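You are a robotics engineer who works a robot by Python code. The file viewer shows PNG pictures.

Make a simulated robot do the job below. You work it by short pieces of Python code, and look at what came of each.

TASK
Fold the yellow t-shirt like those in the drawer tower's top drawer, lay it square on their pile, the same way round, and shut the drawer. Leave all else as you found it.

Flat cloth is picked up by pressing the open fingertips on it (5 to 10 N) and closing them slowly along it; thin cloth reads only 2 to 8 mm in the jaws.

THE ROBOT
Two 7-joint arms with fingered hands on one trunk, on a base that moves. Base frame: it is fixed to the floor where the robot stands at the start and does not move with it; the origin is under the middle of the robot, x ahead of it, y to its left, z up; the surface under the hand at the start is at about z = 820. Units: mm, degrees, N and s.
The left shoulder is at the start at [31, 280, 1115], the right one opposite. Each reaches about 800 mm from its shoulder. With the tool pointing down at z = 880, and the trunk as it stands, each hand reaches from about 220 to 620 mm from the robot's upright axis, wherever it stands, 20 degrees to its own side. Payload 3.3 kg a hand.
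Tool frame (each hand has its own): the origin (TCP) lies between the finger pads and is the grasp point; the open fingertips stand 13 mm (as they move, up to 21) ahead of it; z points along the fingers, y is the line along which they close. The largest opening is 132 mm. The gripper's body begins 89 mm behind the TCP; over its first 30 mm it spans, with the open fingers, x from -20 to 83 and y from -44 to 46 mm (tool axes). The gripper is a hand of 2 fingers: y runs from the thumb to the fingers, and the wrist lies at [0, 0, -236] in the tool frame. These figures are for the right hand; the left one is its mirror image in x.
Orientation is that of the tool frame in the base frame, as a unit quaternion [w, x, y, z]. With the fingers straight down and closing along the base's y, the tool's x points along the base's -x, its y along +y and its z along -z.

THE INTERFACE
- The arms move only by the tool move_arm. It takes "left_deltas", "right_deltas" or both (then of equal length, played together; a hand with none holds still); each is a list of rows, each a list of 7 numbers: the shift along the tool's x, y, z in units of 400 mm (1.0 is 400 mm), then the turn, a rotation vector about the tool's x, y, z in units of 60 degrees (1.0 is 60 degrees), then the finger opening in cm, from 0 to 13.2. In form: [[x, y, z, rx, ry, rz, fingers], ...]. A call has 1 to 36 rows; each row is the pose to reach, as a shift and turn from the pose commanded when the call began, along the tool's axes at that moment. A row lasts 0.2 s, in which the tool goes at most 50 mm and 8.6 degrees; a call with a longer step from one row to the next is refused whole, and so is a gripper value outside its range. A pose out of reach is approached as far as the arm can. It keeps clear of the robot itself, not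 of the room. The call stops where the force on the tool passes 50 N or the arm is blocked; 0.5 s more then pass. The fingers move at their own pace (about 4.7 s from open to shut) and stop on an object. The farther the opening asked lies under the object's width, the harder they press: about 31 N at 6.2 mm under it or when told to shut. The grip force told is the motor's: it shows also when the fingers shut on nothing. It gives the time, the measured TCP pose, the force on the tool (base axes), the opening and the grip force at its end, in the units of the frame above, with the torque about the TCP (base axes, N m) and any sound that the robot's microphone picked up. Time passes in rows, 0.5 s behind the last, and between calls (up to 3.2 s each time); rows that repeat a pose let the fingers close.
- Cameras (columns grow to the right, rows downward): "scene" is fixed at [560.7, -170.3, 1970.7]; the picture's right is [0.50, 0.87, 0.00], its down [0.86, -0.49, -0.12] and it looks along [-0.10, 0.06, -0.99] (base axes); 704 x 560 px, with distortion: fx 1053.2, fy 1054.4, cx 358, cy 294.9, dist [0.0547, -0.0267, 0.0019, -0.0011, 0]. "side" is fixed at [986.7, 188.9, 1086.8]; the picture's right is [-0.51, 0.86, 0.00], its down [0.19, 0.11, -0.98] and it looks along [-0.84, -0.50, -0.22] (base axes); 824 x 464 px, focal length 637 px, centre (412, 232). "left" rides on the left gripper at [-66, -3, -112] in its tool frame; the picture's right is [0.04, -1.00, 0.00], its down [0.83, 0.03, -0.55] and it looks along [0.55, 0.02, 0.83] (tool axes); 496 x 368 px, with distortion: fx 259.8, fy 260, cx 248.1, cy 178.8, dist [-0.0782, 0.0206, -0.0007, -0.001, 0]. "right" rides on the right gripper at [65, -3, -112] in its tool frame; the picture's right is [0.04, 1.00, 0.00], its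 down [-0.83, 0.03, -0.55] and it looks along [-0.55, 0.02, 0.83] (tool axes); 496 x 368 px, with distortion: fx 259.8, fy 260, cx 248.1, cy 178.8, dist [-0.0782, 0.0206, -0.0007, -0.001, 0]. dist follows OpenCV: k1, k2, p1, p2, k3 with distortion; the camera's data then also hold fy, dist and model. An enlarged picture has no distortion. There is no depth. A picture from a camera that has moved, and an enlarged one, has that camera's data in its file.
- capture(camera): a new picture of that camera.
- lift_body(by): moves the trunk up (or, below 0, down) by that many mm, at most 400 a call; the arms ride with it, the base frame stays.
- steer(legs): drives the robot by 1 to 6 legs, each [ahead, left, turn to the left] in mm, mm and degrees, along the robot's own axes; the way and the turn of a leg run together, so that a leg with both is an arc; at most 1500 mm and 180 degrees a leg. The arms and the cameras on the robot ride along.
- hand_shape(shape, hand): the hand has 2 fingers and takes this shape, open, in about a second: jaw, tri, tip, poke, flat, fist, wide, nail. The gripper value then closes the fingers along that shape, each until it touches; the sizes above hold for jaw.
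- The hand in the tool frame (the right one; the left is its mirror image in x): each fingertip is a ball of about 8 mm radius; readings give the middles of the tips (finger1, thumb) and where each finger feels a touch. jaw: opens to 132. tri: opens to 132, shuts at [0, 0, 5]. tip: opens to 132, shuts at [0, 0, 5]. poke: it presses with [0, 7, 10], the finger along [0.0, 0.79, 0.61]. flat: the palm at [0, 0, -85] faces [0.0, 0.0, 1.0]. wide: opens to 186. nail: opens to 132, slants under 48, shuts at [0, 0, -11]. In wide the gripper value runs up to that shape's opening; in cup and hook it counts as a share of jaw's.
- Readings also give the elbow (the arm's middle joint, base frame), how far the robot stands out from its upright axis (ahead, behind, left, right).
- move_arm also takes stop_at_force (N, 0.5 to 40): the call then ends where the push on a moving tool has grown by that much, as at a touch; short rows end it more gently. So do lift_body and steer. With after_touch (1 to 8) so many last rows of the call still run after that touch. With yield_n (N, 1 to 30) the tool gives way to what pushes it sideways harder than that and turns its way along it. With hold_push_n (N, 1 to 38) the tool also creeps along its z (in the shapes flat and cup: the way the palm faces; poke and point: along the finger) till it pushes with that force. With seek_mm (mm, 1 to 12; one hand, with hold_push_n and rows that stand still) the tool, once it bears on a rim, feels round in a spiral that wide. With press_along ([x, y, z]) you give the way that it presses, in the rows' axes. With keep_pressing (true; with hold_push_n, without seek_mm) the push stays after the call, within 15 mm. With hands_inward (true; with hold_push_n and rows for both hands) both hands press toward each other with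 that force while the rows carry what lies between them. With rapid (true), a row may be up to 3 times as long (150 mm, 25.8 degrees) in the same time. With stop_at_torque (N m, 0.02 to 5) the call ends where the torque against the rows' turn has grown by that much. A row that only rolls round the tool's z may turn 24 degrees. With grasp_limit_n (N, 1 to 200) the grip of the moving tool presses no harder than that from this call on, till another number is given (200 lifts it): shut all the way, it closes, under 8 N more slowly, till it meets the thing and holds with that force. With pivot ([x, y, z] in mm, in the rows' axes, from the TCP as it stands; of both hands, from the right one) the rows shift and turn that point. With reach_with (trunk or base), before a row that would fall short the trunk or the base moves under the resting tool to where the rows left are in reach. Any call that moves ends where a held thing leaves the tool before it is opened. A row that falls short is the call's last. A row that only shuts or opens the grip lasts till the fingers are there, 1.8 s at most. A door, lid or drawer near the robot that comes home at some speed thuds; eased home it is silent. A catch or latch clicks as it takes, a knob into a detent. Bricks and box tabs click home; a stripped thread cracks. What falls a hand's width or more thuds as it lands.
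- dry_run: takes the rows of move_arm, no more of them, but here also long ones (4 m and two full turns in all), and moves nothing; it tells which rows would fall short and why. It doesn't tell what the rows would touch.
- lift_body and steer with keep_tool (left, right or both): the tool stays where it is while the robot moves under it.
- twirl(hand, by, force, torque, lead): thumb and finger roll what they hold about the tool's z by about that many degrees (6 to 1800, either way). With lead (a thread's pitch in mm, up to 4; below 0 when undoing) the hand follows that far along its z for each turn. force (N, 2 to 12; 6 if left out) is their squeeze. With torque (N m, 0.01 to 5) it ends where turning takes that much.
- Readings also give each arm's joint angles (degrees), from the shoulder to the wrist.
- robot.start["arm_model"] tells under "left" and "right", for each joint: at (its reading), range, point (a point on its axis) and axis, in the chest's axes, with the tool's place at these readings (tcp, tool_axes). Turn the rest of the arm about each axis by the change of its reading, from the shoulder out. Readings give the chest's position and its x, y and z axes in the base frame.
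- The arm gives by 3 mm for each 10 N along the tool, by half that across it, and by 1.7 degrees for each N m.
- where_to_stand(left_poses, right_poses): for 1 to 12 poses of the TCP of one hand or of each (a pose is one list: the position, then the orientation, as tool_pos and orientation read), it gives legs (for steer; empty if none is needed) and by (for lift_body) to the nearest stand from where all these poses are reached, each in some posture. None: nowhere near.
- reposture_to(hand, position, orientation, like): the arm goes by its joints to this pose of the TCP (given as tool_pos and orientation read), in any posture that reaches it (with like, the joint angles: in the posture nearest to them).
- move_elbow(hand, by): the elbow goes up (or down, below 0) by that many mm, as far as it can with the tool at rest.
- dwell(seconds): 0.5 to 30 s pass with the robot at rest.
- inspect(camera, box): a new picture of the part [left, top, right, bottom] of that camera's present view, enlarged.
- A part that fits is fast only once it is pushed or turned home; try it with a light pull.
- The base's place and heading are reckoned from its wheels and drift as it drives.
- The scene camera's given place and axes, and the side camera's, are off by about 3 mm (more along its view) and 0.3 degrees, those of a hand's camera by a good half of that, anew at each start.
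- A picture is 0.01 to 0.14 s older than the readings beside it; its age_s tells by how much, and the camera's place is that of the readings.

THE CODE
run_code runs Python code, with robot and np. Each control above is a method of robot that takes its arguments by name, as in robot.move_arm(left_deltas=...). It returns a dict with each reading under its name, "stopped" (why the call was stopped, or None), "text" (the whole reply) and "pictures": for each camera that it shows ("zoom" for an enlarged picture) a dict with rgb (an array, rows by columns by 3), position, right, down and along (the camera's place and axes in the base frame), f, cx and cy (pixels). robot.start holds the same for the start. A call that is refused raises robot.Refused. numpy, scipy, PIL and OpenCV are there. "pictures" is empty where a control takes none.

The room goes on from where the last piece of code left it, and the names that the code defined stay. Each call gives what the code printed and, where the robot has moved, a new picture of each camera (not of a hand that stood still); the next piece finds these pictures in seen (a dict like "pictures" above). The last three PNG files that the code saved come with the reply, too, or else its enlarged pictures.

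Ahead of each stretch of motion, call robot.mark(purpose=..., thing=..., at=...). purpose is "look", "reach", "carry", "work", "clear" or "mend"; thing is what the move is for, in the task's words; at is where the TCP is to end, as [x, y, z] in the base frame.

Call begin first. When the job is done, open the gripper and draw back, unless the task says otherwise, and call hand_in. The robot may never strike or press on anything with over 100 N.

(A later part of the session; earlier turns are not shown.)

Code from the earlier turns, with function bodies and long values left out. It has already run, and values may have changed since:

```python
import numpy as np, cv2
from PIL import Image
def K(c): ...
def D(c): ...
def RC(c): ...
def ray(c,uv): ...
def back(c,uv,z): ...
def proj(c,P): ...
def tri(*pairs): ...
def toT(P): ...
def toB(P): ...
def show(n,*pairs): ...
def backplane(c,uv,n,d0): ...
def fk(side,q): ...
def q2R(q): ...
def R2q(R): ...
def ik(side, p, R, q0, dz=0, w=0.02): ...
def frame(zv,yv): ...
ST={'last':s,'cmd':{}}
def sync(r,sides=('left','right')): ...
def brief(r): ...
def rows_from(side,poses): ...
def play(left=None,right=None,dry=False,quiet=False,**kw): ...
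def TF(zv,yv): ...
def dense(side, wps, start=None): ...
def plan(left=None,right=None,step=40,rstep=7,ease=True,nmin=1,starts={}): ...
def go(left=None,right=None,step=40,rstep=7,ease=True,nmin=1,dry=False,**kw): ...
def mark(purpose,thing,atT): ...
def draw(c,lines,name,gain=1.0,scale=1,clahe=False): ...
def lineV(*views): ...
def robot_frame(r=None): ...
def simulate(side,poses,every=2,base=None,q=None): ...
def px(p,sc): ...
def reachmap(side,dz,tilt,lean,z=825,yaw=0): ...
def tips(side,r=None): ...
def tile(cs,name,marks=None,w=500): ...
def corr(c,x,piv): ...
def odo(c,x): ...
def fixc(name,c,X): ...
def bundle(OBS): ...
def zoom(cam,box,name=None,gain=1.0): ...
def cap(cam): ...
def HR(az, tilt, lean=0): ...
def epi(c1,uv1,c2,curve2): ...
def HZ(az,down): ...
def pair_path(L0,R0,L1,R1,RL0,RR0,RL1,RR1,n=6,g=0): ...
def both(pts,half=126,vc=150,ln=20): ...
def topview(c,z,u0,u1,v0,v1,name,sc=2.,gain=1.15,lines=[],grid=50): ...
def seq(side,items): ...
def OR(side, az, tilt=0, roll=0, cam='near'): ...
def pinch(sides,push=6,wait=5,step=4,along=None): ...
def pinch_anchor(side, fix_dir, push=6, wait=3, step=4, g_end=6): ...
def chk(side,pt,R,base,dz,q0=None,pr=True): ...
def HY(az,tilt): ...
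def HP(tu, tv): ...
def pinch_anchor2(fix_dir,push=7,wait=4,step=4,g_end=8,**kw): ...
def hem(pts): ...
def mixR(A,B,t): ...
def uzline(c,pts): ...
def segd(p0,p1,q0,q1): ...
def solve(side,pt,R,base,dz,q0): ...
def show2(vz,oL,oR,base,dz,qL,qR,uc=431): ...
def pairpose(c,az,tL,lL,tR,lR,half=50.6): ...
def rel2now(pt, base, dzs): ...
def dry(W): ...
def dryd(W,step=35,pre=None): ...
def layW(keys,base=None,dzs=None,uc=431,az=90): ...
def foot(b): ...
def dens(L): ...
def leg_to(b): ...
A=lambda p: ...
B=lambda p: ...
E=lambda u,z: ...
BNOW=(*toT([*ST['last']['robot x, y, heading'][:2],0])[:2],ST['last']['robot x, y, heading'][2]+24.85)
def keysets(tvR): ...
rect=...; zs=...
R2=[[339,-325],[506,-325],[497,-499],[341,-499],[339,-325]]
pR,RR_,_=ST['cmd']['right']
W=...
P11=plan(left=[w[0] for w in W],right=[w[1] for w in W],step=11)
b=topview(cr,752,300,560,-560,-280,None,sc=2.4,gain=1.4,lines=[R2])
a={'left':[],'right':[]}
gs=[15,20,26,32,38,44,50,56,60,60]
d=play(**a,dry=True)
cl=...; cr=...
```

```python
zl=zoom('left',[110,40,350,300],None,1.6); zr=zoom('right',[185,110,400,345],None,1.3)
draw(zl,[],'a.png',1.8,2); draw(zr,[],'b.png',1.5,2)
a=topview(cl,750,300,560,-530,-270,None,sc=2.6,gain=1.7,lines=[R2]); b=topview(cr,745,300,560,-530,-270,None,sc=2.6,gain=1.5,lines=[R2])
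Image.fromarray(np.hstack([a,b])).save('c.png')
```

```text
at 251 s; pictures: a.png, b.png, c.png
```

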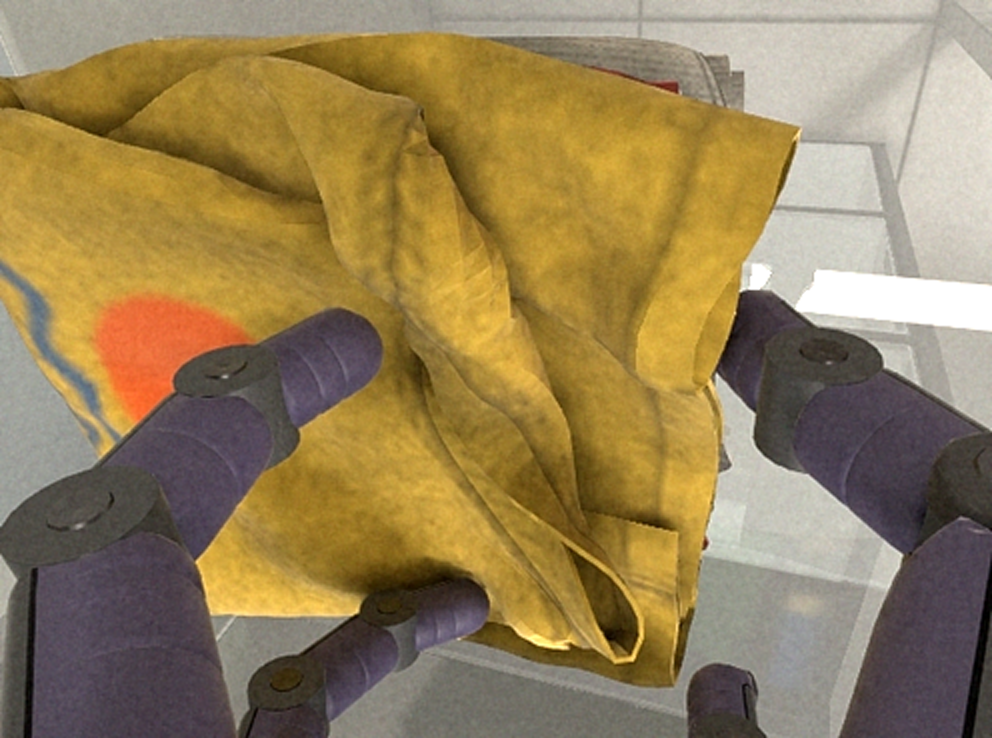

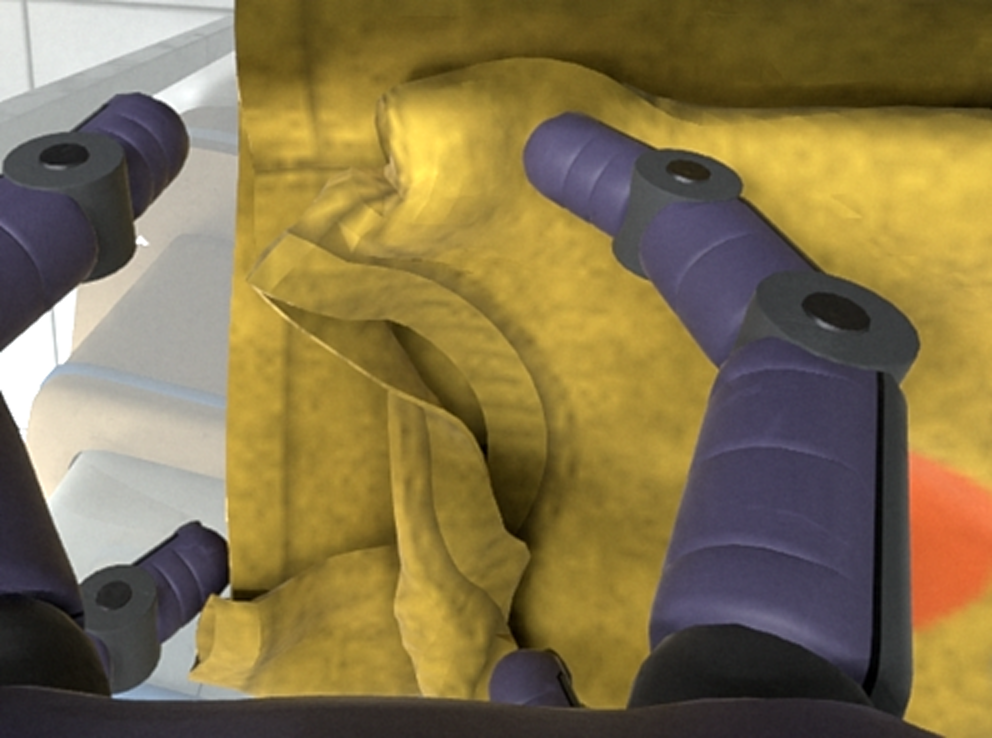

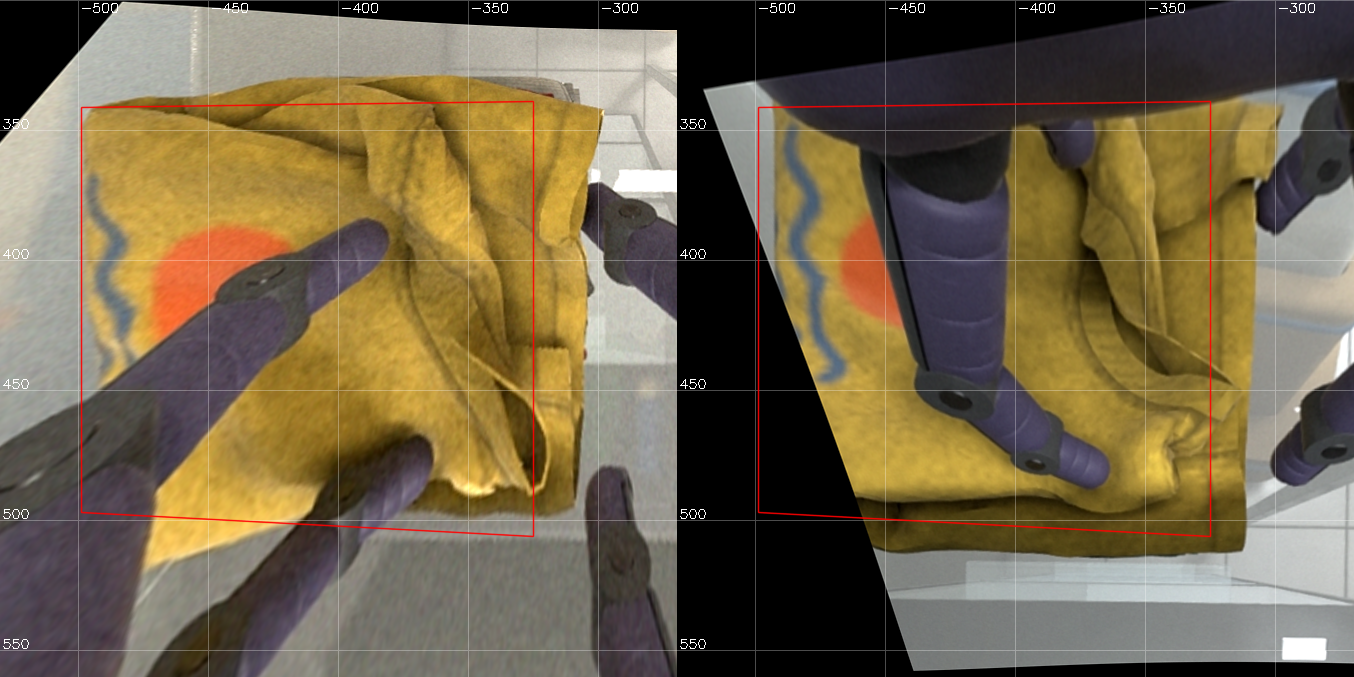

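```python
A=lambda p:(zr,px(p,2)); B=lambda p:(zl,px(p,2))
show('far collar tip',A((250,279)),B((626,661)))
for b in ((402,322),(398,300),(410,345),(420,360)): show('near collar tip?',A((528,552)),B(b))
show('hem near flap corner',A((215,597)),B((700,388)))
show('hem near corner',A((192,680)),B((799,130)))
show('hem far corner',(cr,(211,94)),B((676,684)))
# height of the chest from the print: dense match of the two views
def ncc_depth(u,v,zs_=np.arange(725,790,1.),w=9):
    best=[]
    for z in zs_:
        ims=[cv2.cvtColor(topview(c,z,u-w,u+w,v-w,v+w,None,sc=2,gain=1,grid=10000),cv2.COLOR_RGB2LAB)[...,1].astype(float) for c in (cl,cr)]
        a_,b_=[i-i.mean() for i in ims]; best.append((a_*b_).sum()/np.sqrt((a_*a_).sum()*(b_*b_).sum()+1e-6))
    i=int(np.argmax(best)); return zs_[i],round(best[i],2)
print(ncc_depth(392,-462),ncc_depth(385,-484))
zl4=zoom('left',[170,60,290,210],None,1.6); zr4=zoom('right',[240,225,345,345],None,1.3)
draw(zl4,[],'a.png',2.0,2,clahe=True); draw(zr4,[],'b.png',1.7,2,clahe=True)
```

```text
far collar tip base [ 284.9 -483.9  767.9] T [ 461.9 -319.4  767.9] [0.1, 0.1]
near collar tip? base [ 195.2 -505.2  744.3] T [ 389.5 -376.4  744.3] [1.8, 1.8]
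near collar tip? base [ 191.4 -504.9  740.8] T [ 385.8 -377.8  740.8] [2.5, 2.5]
near collar tip? base [ 199.4 -505.2  747.6] T [ 393.2 -374.6  747.6] [0.6, 0.6]
near collar tip? base [ 202.3 -504.8  749.5] T [ 395.7 -373.   749.5] [0.6, 0.6]
hem near flap corner base [ 219.8 -442.5  761.1] T [ 385.5 -309.2  761.1] [0.4, 0.4]
hem near corner base [ 185.9 -415.1  747.3] T [ 343.1 -298.6  747.3] [0.3, 0.3]
hem far corner base [ 333.6 -496.1  737.6] T [ 511.1 -310.   737.6] [0.8, 0.8]
(np.float64(749.0), np.float64(0.84)) (np.float64(772.0), np.float64(0.29))
at 251 s; pictures: a.png, b.png
```

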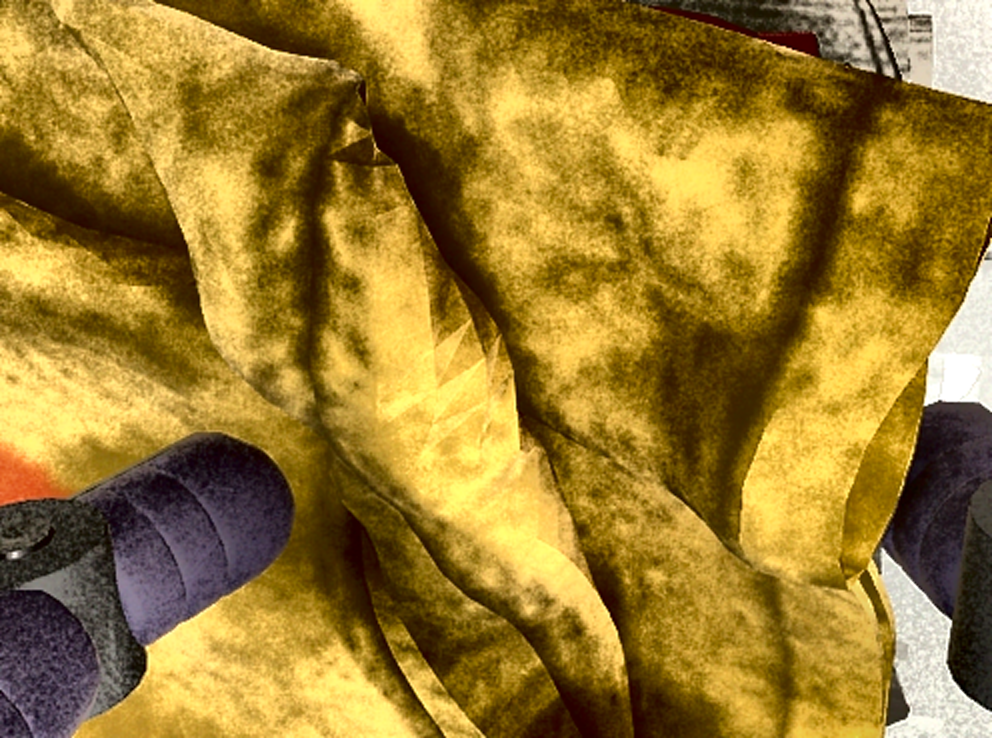

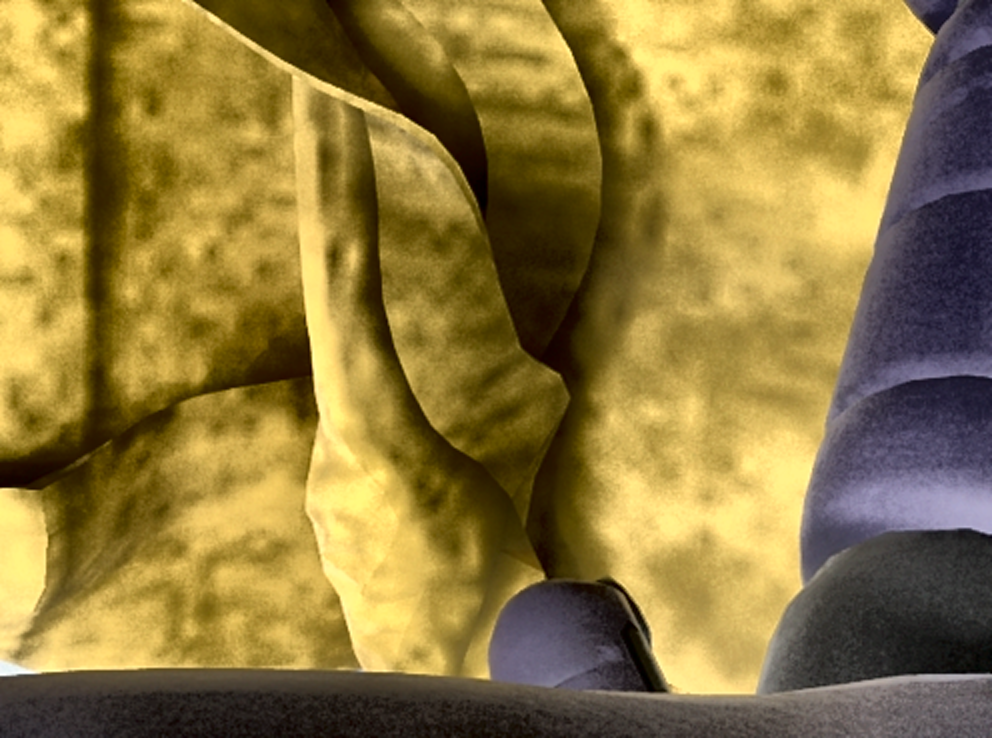

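```python
def tippose(tip,R,g): return (toB(tip)-R@np.array([0,g/2+7.5,5.]),R,g)
rows=[]
for u,v,z,tv,g in ((381,-374,764,-14,59),(383,-373,758,-12,59),(383,-370,755,-11,59),(382,-364,754,-10.5,56),(381,-357,753,-10,52),(380,-350,753,-9.5,48),(379,-343,753,-9,44),(378,-336,753,-8.5,40),(377,-329,752,-8,36),(376,-323,752,-8,32)):
    rows.append(tippose([u,v,z],HP(1,tv),g))
print([toT(p).round().tolist() for p,_,_ in rows])
pR,RR_,gR=ST['cmd']['right']
rr=[tippose([479,-372,748.5],HP(13.5,tv),60) for tv in (9,11,12,12,12,12,12,12,12,12)]
d=play(left=rows,right=rr,dry=True)
d=play(left=rows,dry=True)
```

```text
[[381.0, -337.0, 760.0], [383.0, -336.0, 755.0], [383.0, -333.0, 753.0], [382.0, -328.0, 752.0], [381.0, -323.0, 752.0], [380.0, -318.0, 753.0], [379.0, -313.0, 753.0], [378.0, -308.0, 754.0], [377.0, -303.0, 753.0], [376.0, -299.0, 754.0]]
every row is in reach
left fingertips at the last pose, as now bent (base frame): [[200.0, -465.0, 753.0], [232.0, -396.0, 744.0]]
right fingertips at the last pose, as now bent (base frame): [[279.0, -539.0, 748.0], [310.0, -472.0, 764.0]]
every row is in reach
left fingertips at the last pose, as now bent (base frame): [[200.0, -465.0, 753.0], [232.0, -396.0, 744.0]]
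at 251 s; pictures: scene, side
```

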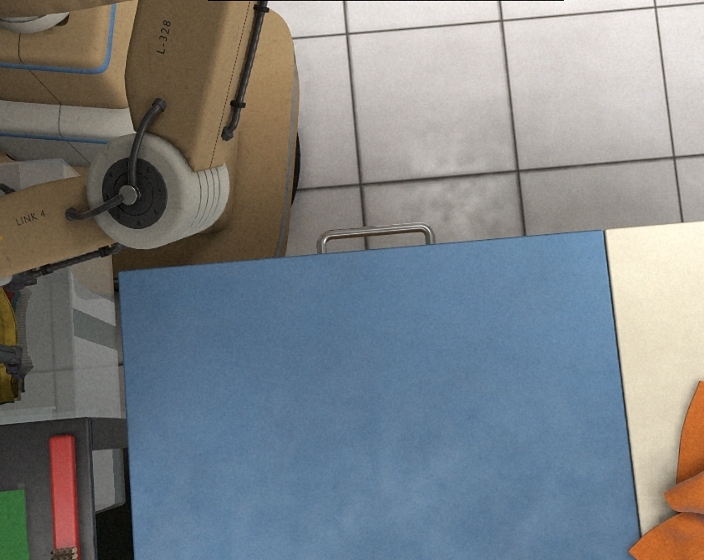

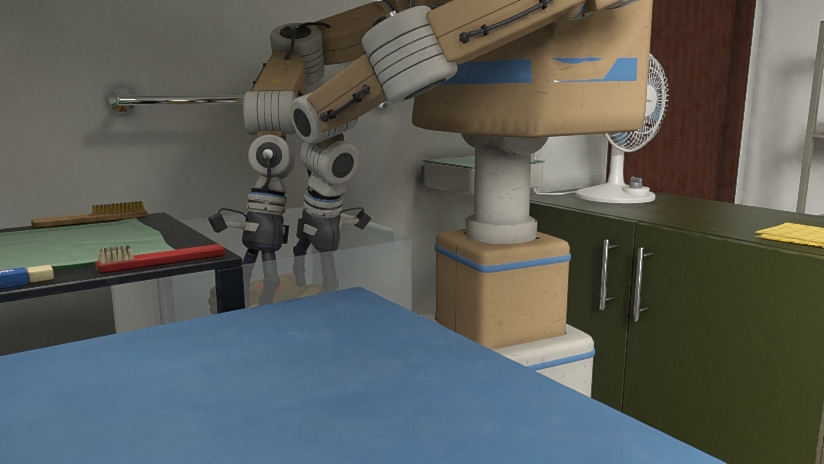

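```python
mark('work','yellow t-shirt (smooth the collar)',toT(rows[-1][0]))
r=play(left=rows[:6],stop_at_force=6); print(toT(tips('left')))
cl=cap('left'); cr=cap('right')
draw(cl,[dens(rect)],'a.png',1.6,2); draw(cr,[dens(rect)],'b.png',1.3,2)
```

```text
t 253.3 stopped None base [-55.9, -233.4, -34.7] chest [-51.0, -237.7, 1246.6]
  left T [ 380.8 -318.   753.1] z [0.02, -0.17, -0.99] y [-0.0, -0.99, 0.17] F(T) [ 0.1 -0.   0. ] open 21.5 grip 1.9 q [70, -10, -109, 64, -58, -12, 83] elb [ 359.  -83. 1137.]
  right T [ 478.9 -335.6  757.9] z [0.23, 0.12, -0.97] y [-0.0, -0.99, -0.12] F(T) [ 0.3  0.  -0.1] open 60.0 grip 0.0 q [75, -6, -118, 58, -47, -9, -122] elb [ 298. -508. 1157.]
   left joints allow a turn about the tool's z of [90.0, -130.0]
[[ 380.3 -330.4  752.5]
 [ 381.  -302.7  746.9]]
at 253 s; pictures: scene, left, side, a.png, b.png
```

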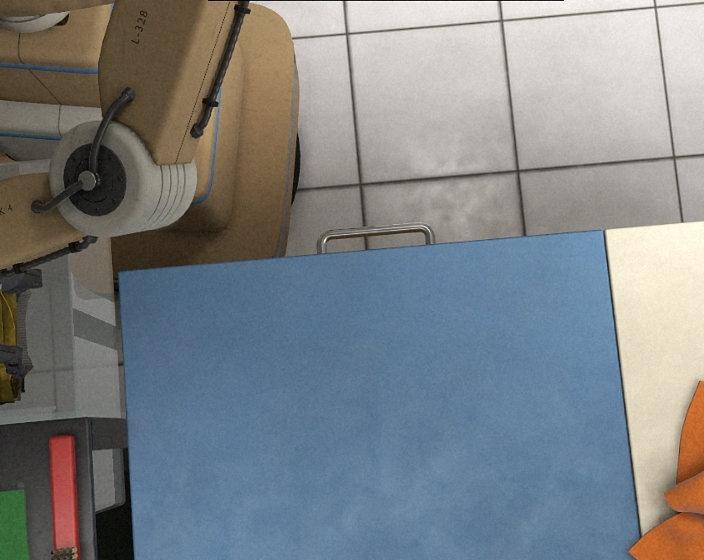

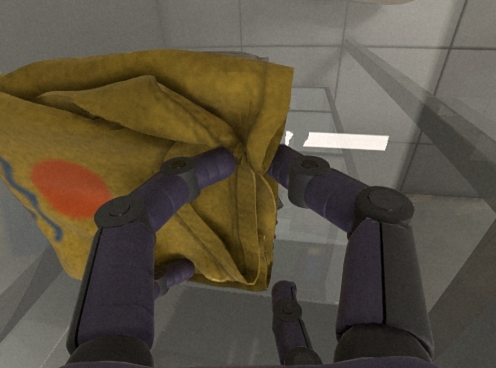

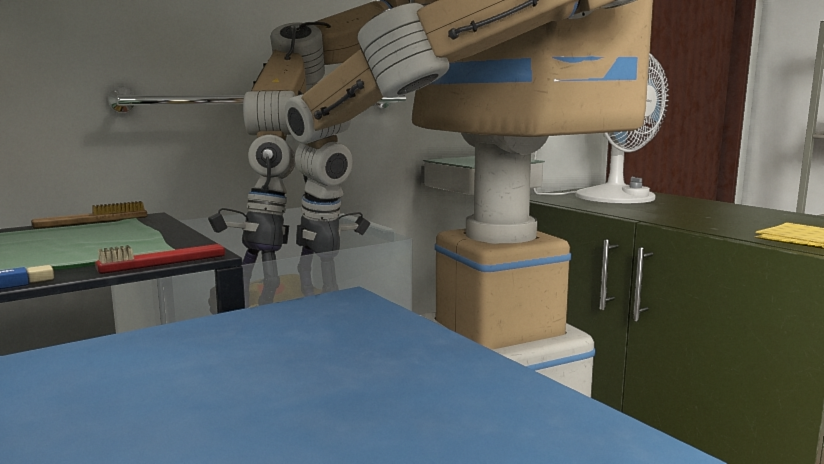

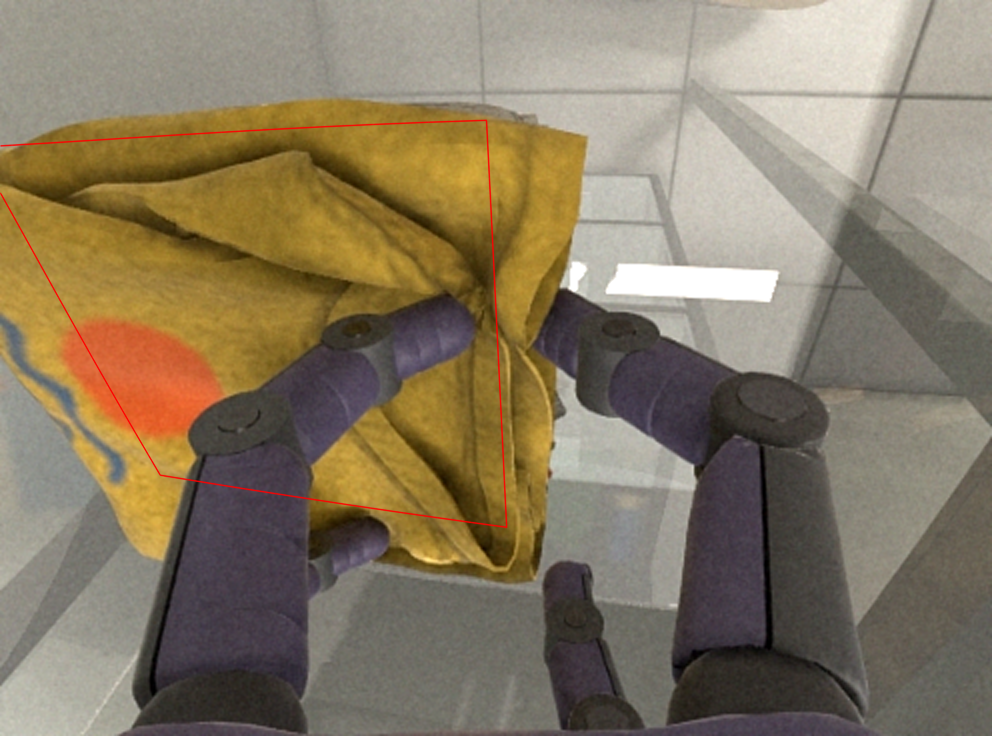

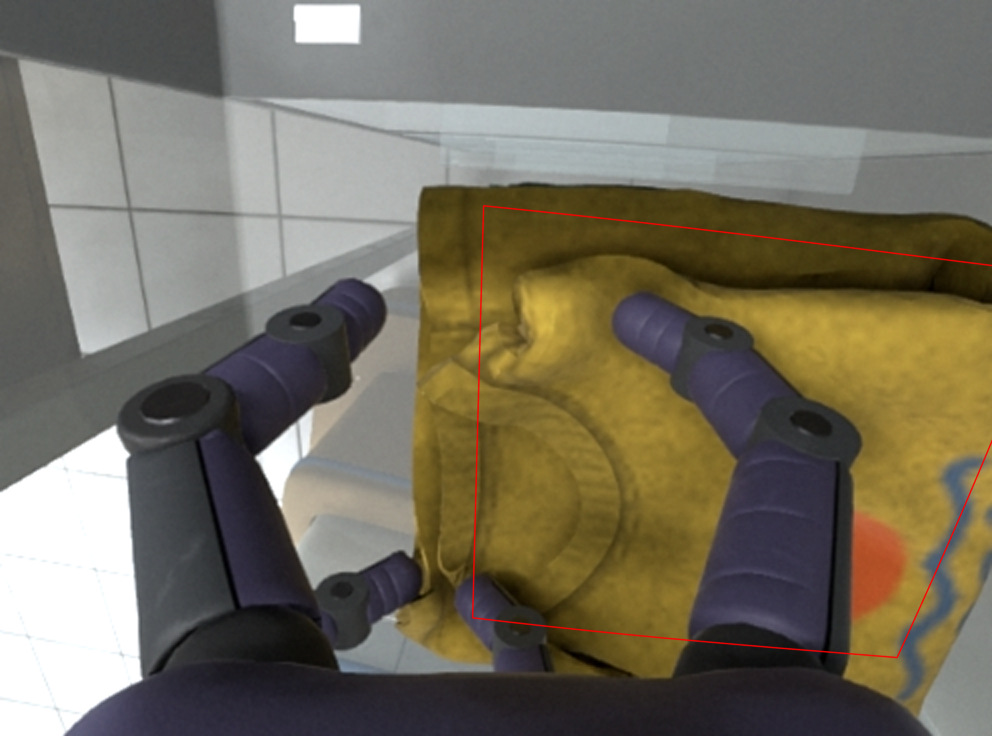

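```python
rr_=robot.capture(camera='left'); print(rr_['text'][:700])
zl=zoom('left',[120,40,340,300],None,1.6); zr=zoom('right',[170,150,380,345],None,1.3)
draw(zl,[],'a.png',1.9,2); draw(zr,[],'b.png',1.5,2)
```

```text
taken
at 254 s; pictures: a.png, b.png
```

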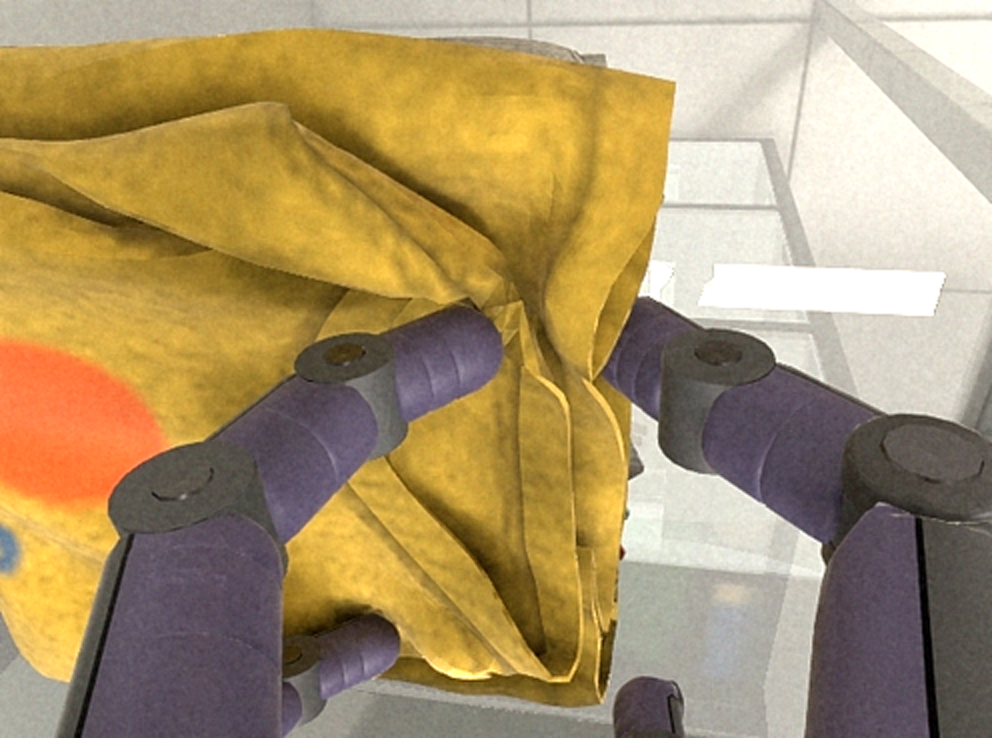

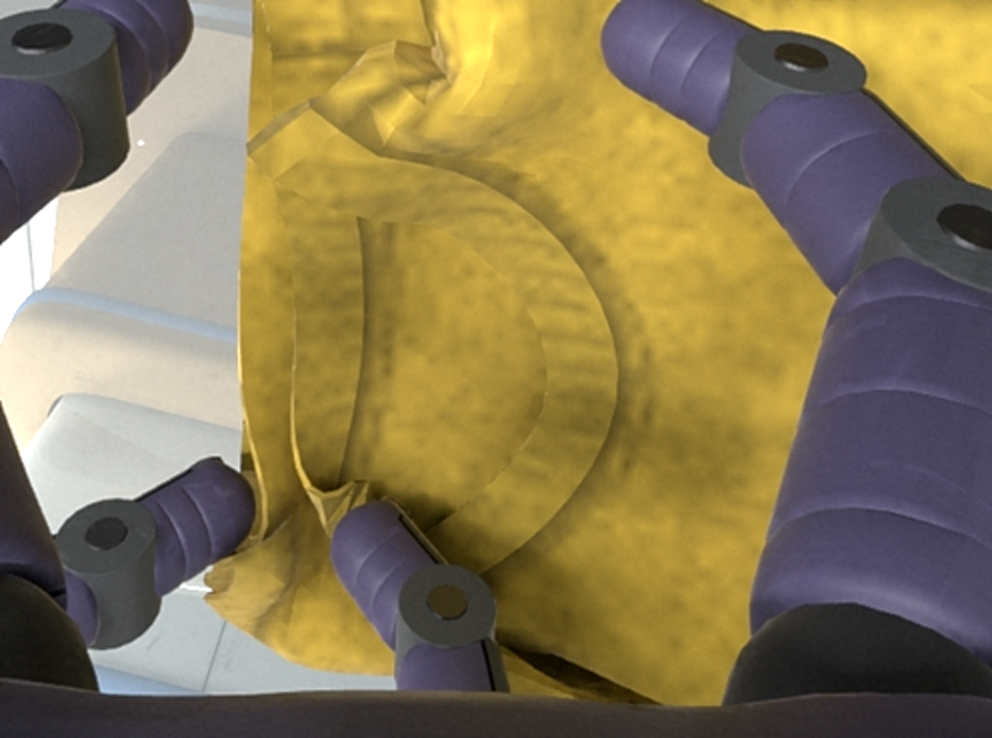

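```python
rows=[]
for i,(gact,v,z) in enumerate(((23,-329,752.5),(28,-328,752.5),(34,-327,752.5),(39,-326,752.5),(45,-325,753),(50,-324.5,755),(52,-324,762))):
    p,R,_=tippose([380-.6*i,v,z],HP(1,-9.5+.8*i),gact); rows.append((p,R,52))
for u,v,z,tu,tv in ((374,-328,775,0,-4),(368,-345,782,-2,-3),(361,-367,783,-3,-2),(357,-382,781,-4,-1),(356,-386,779,-4,-1)):
    rows.append(tippose([u,v,z],HP(tu,tv),52))
rr=[tippose([479,-372,748.5],HP(13.5,tv),60) for tv in (7,7,8,9,11,13,16,19,22,25,27,28)]
print([toT(p).round().tolist() for p,_,_ in rows])
d=play(left=rows,right=rr,dry=True)
```

```text
[[380.0, -309.0, 754.0], [379.0, -306.0, 754.0], [379.0, -302.0, 754.0], [378.0, -299.0, 754.0], [378.0, -295.0, 755.0], [377.0, -292.0, 757.0], [376.0, -290.0, 764.0], [374.0, -294.0, 778.0], [368.0, -311.0, 785.0], [361.0, -333.0, 787.0], [357.0, -348.0, 785.0], [356.0, -352.0, 783.0]]
left hand would fall short: row 10, 11, 12 (row 10: the arm would meet the robot's body; short by 19.0 mm and 1.0 degrees; the last pose is in reach with the trunk moved by -400.0 mm; with reach_with the robot looks for a place from which the rows are in reach)
left fingertips at the last pose, as now bent (base frame): [[170.0, -484.0, 780.0], [183.0, -455.0, 779.0]]
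right fingertips at the last pose, as now bent (base frame): [[279.0, -540.0, 748.0], [307.0, -479.0, 784.0]]
at 254 s; pictures: scene, side
```

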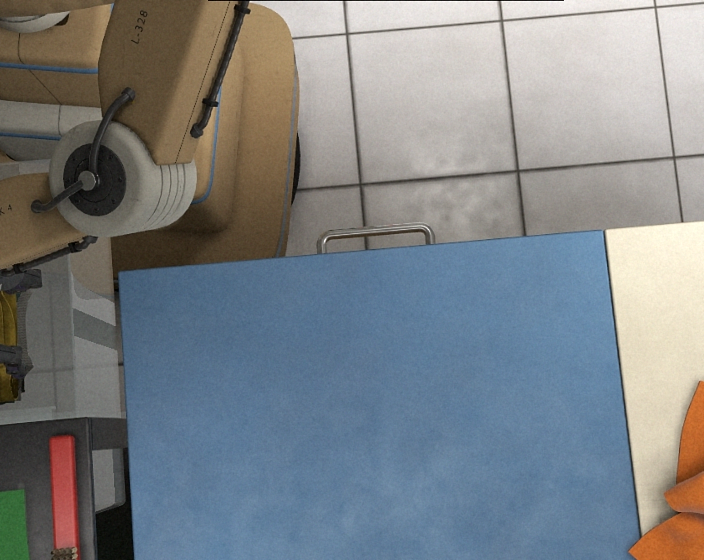

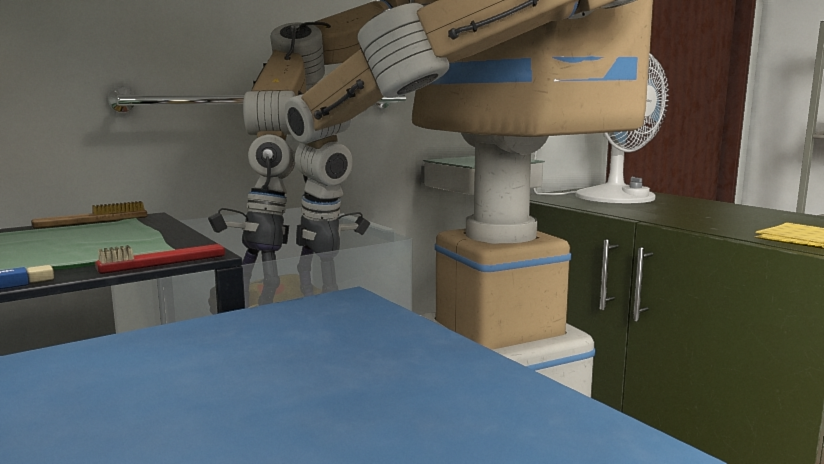

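```python
rows=rows[:7]+[tippose([374,-327,774],HP(1,-5),54),tippose([371,-335,785],HP(0,-6),58)]
d=play(left=rows,dry=True)
if 'fall short' not in d['text']:
    mark('clear','yellow t-shirt',toT(rows[-1][0]))
    r=play(left=rows); print(toT(tips('left')))
    cl=cap('left'); cr=cap('right')
    draw(cl,[dens(rect)],'a.png',1.7,2); draw(cr,[dens(rect)],'b.png',1.3,2)
    a=topview(cl,750,300,560,-530,-270,None,sc=2.6,gain=1.7,lines=[R2]); b=topview(cr,745,300,560,-530,-270,None,sc=2.6,gain=1.5,lines=[R2])
    Image.fromarray(np.hstack([a,b])).save('c.png')
```

```text
every row is in reach
left fingertips at the last pose, as now bent (base frame): [[206.0, -441.0, 784.0], [219.0, -412.0, 781.0]]
t 256.0 stopped None base [-55.9, -233.4, -34.7] chest [-51.0, -237.7, 1246.6]
  left T [ 371.6 -298.7  786.7] z [0.0, -0.11, -0.99] y [0.0, -0.99, 0.11] F(T) [0.3 0.1 0.1] open 57.4 grip 0.1 q [74, -8, -105, 73, -66, -13, 90] elb [ 371.  -75. 1155.]
  right T [ 479.  -335.6  758.1] z [0.23, 0.12, -0.97] y [-0.0, -0.99, -0.12] F(T) [ 0.3 -0.3 -0.1] open 60.0 grip 0.1 q [75, -6, -118, 58, -47, -9, -122] elb [ 298. -508. 1157.]
   left joints allow a turn about the tool's z of [130.0, -100.0]
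[[ 372.2 -336.   784.8]
 [ 372.3 -262.6  779.1]]
at 256 s; pictures: scene, left, side, a.png, b.png, c.png
```

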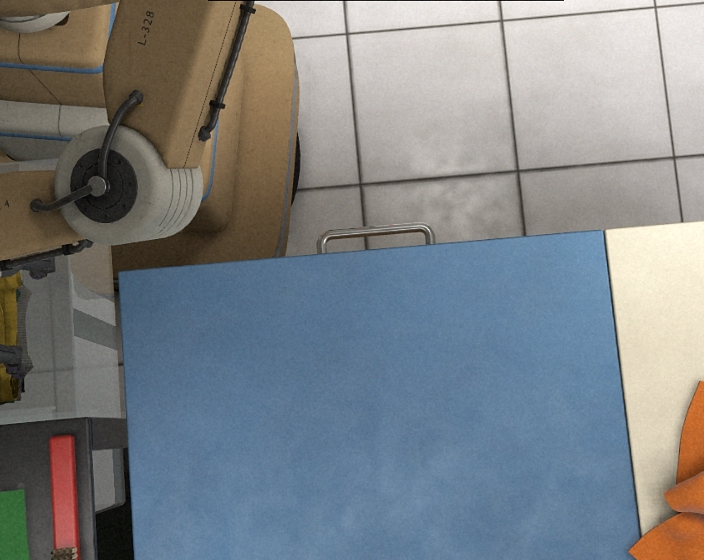

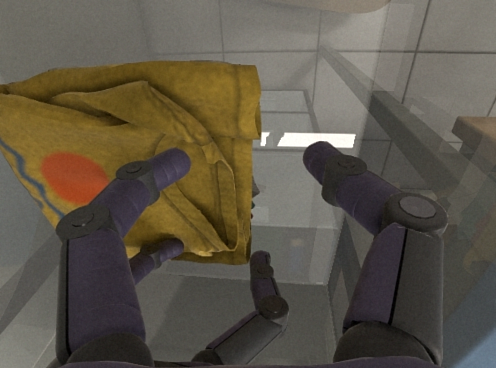

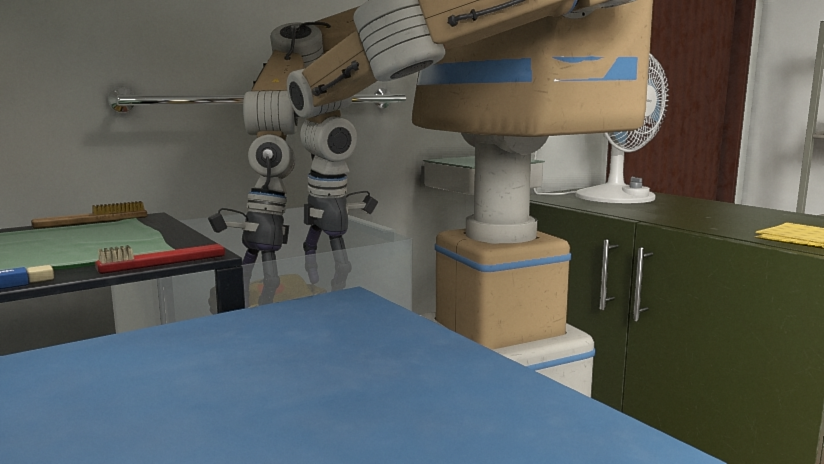

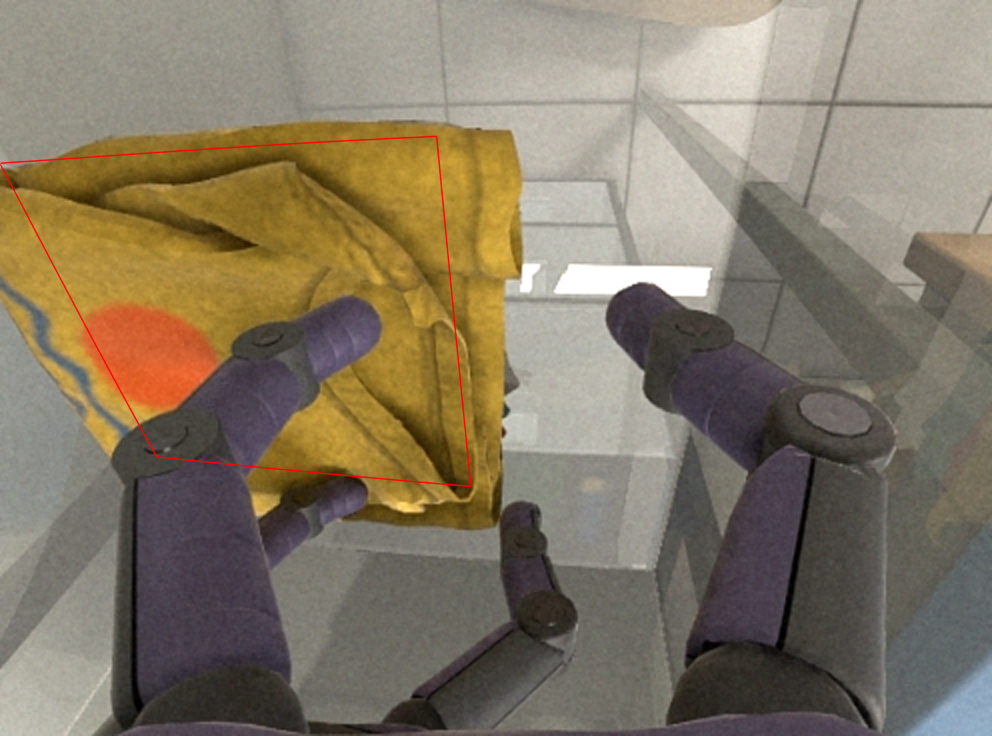

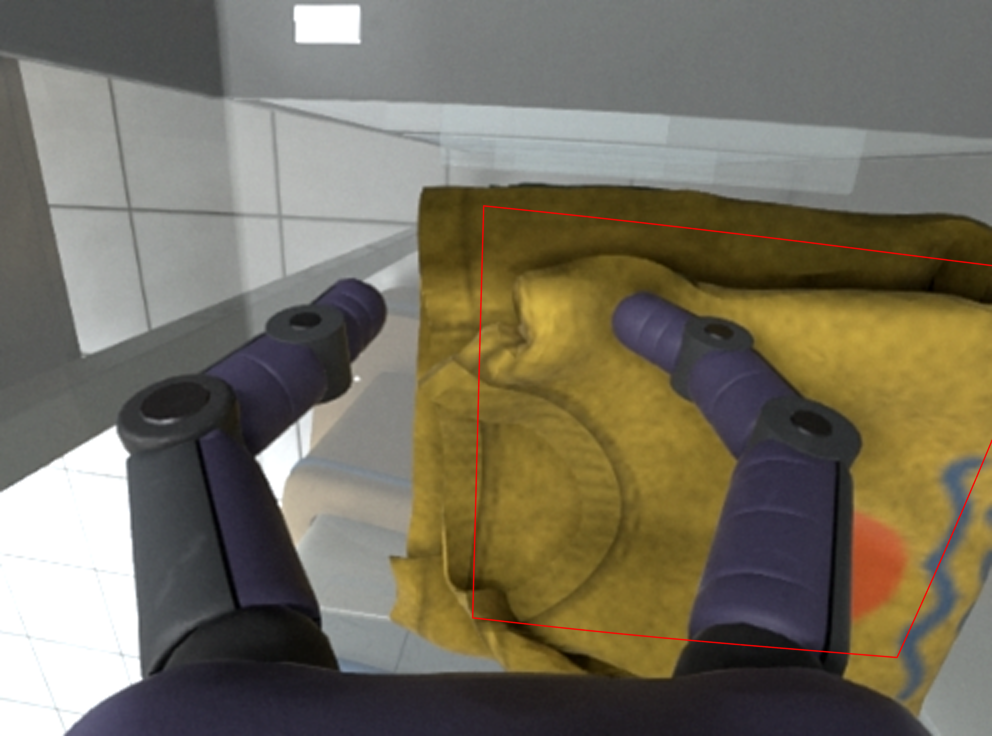

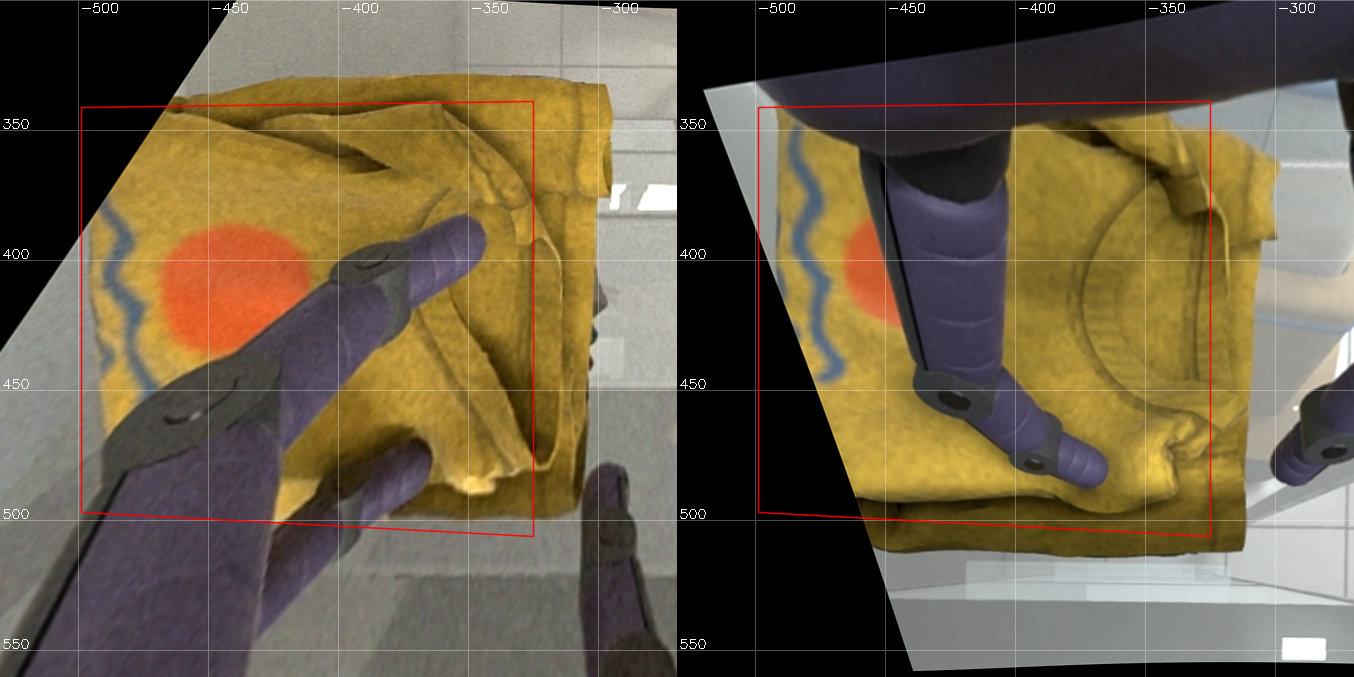

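```python
for side,base in (('right',BNOW),('right',(-40,-220,-9.85)),('right',(-40,-150,-9.85)),('right',(-20,-130,-20))):
    q=np.array(ST['last']['right_joint angles']); print(base)
    for pt,tu,tv in (([470,-345,935],13,5),([330,-385,930],5,0),([226,-385,905],-12 if base[0]>0 else 5,0),([226,-385,852],-12 if base[0]>0 else 5,0),([370,-385,852],20,0),([512,-385,852],38,0)):
        q=chk('right',pt,HP(tu,tv),base,130,q)
print()
for base in (BNOW,(-40,-220,-9.85)):
    q=np.array(ST['last']['left_joint angles']); print(base)
    for pt,tu,tv in (([372,-300,935],0,-15),([226,-320,905],-5,-30),([226,-320,852],-5,-35),([370,-320,852],15,-25),([512,-320,852],38,-15)):
        q=chk('left',pt,HP(tu,tv),base,130,q)
```

```text
(np.float64(47.48676798300566), np.float64(-235.5536178166835), -9.850000000000001)
right [470, -345, 935] [ 100    2 -104   87  -69   -4 -104] 0.0 elb [ 323. -550. 1275.] wr [ 417. -365. 1164.]
right [330, -385, 930] [ 103    7 -104  120  -76   -3  -78] 0.0 elb [ 318. -577. 1287.] wr [ 309. -385. 1166.]
right [226, -385, 905] [  96    7 -104  126  -74    6  -72] 0.0 elb [ 320. -578. 1253.] wr [ 275. -385. 1136.]
right [226, -385, 852] [  89    6 -111  120  -71   -2  -78] 0.0 elb [ 320. -573. 1213.] wr [ 275. -385. 1083.]
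right [370, -385, 852] [  92    3 -117  115  -70  -32  -78] 0.0 elb [ 324. -558. 1228.] wr [ 289. -385. 1074.]
right [512, -385, 852] [  93    1 -126   94  -48  -40 -100] 0.0 elb [ 325. -548. 1227.] wr [ 366. -385. 1038.]
(-40, -220, -9.85)
right [470, -345, 935] [  99   -7 -111   53  -64   11 -125] 0.0 elb [ 238. -488. 1266.] wr [ 417. -365. 1164.]
right [330, -385, 930] [ 103    8 -107   97  -73    3 -101] 0.0 elb [ 230. -564. 1287.] wr [ 309. -385. 1166.]
right [226, -385, 905] [ 100    9 -108  124  -74   -8  -76] 0.0 elb [ 230. -572. 1272.] wr [ 205. -385. 1141.]
right [226, -385, 852] [  92    8 -113  118  -70  -16  -82] 0.0 elb [ 232. -568. 1231.] wr [ 205. -385. 1088.]
right [370, -385, 852] [  94    6 -118   96  -59  -22 -101] 0.0 elb [ 234. -558. 1237.] wr [ 289. -385. 1074.]
right [512, -385, 852] [  90   -1 -127   70  -37  -25 -118] 0.0 elb [ 237. -525. 1214.] wr [ 366. -385. 1038.]
(-40, -150, -9.85)
right [470, -345, 935] [ 100    5 -111   62  -63    9 -128] 0.0 elb [ 234. -479. 1272.] wr [ 417. -365. 1164.]
right [330, -385, 930] [ 104   20 -110  103  -71    2 -108] 0.0 elb [ 209. -553. 1292.] wr [ 309. -385. 1166.]
right [226, -385, 905] [ 102   24 -112  130  -71  -10  -86] 0.0 elb [ 201. -572. 1278.] wr [ 205. -385. 1141.]
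right [226, -385, 852] [  94   23 -116  124  -67  -18  -92] 0.0 elb [ 205. -568. 1237.] wr [ 205. -385. 1088.]
right [370, -385, 852] [  94   20 -118  101  -55  -23 -111] 0.0 elb [ 213. -554. 1237.] wr [ 289. -385. 1074.]
right [512, -385, 852] [  90   12 -125   76  -33  -26 -128] 0.0 elb [ 225. -518. 1214.] wr [ 366. -385. 1038.]
(-20, -130, -20)
right [470, -345, 935] [ 100   -9 -117   48  -59   19 -135] 0.0 elb [ 207. -435. 1268.] wr [ 417. -365. 1164.]
right [330, -385, 930] [ 107   10 -114   95  -66    7 -116] 0.0 elb [ 177. -528. 1302.] wr [ 309. -385. 1166.]
right [226, -385, 905] [ 105   18 -115  124  -66   -7  -97] 0.0 elb [ 159. -563. 1292.] wr [ 205. -385. 1141.]
right [226, -385, 852] [  97   16 -120  118  -62  -14 -102] 0.0 elb [ 167. -558. 1251.] wr [ 205. -385. 1088.]
right [370, -385, 852] [  96   11 -121   94  -50  -17 -118] 0.0 elb [ 180. -533. 1245.] wr [ 289. -385. 1074.]
right [512, -385, 852] [  89    1 -127   66  -29  -18 -132] 0.0 elb [ 195. -489. 1210.] wr [ 366. -385. 1038.]

(np.float64(47.48676798300566), np.float64(-235.5536178166835), -9.850000000000001)
left [372, -300, 935] [ 90   3 -89 102 -77  -8 107] 0.0 elb [ 416.  -26. 1229.] wr [ 372. -239. 1163.]
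left [226, -320, 905] [ 75   2 -94 126 -68 -33 122] 0.0 elb [ 400.  -29. 1152.] wr [ 247. -202. 1109.]
left [226, -320, 852] [  63   11 -100  121  -49  -40   94] 0.0 elb [ 381.   22. 1095.] wr [ 247. -185. 1045.]
left [370, -320, 852] [ 73   4 -99 107 -64 -44 104] 0.0 elb [ 399.  -18. 1143.] wr [ 309. -224. 1059.]
left [512, -320, 852] [  78   -6 -106   81  -61  -52   95] 0.0 elb [ 391.  -69. 1162.] wr [ 366. -272. 1032.]
(-40, -220, -9.85)
left [372, -300, 935] [ 92   0 -92  75 -73   1  85] 0.0 elb [ 325.  -26. 1239.] wr [ 372. -239. 1163.]
left [226, -320, 905] [ 77   9 -90 111 -62 -20 101] 0.0 elb [ 322.   21. 1164.] wr [ 247. -202. 1109.]
left [226, -320, 852] [ 67  14 -95 107 -47 -24  84] 0.0 elb [ 306.   50. 1117.] wr [ 247. -185. 1045.]
left [370, -320, 852] [ 76   6 -97  89 -53 -31  84] 0.0 elb [ 318.    5. 1156.] wr [ 309. -224. 1059.]
left [512, -320, 852] [  79   -9 -107   57  -45  -37   73] 0.0 elb [ 299.  -66. 1166.] wr [ 366. -272. 1032.]
at 256 s; pictures: none, as the robot has not moved
```

```python
P12=plan(left=[([372,-300,840],HP(0,-8),58),([370,-292,905],HP(2,-12),58),([360,-215,950],HP(5,-15),58),([350,-130,955],HP(8,-15),58)],
         right=[([476,-336,800],HP(13.5,7),60),([468,-342,860],HP(12,6),60),([455,-356,910],HP(9,3),60),([435,-372,935],HP(6,0),60)],step=38)
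d=play(**P12,dry=True)
if 'fall short' not in d['text']:
    mark('clear','yellow t-shirt',[435,-372,935])
    r=play(**P12)
    cr=cap('right'); cl=cap('left')
    draw(cr,[dens(rect)],'a.png',1.3,2)
    zs=zoom('side',[150,150,450,330],'c.png',1.4)
    zr=zoom('right',[120,10,400,218],None,1.3)
    topview(zr,742,300,560,-540,-270,'b.png',sc=3,gain=1.5,lines=[R2])
```

```text
every row is in reach
left fingertips at the last pose, as now bent (base frame): [[249.0, -299.0, 960.0], [279.0, -234.0, 941.0]]
right fingertips at the last pose, as now bent (base frame): [[223.0, -555.0, 930.0], [255.0, -486.0, 930.0]]
t 258.8 stopped None base [-55.9, -233.4, -34.7] chest [-50.4, -236.5, 1243.9]
  left T [ 350.7 -129.4  955.3] z [0.14, -0.26, -0.96] y [-0.0, -0.96, 0.26] F(T) [-0.   0.1 -0.1] open 57.4 grip 0.1 q [104, 32, -104, 144, -68, -14, 120] elb [ 391.  124. 1297.]
  right T [ 435.6 -371.4  935. ] z [0.1, -0.0, -0.99] y [-0.0, -1.0, 0.0] F(T) [ 0.1 -0.2 -0.6] open 60.0 grip 0.0 q [104, 1, -110, 88, -69, 8, -102] elb [ 307. -541. 1299.]
   left joints allow a turn about the tool's z of [290.0, -50.0]
   right joints allow a turn about the tool's z of [280.0, -90.0]
at 259 s; pictures: scene, right, left, side, a.png, c.png, b.png
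```

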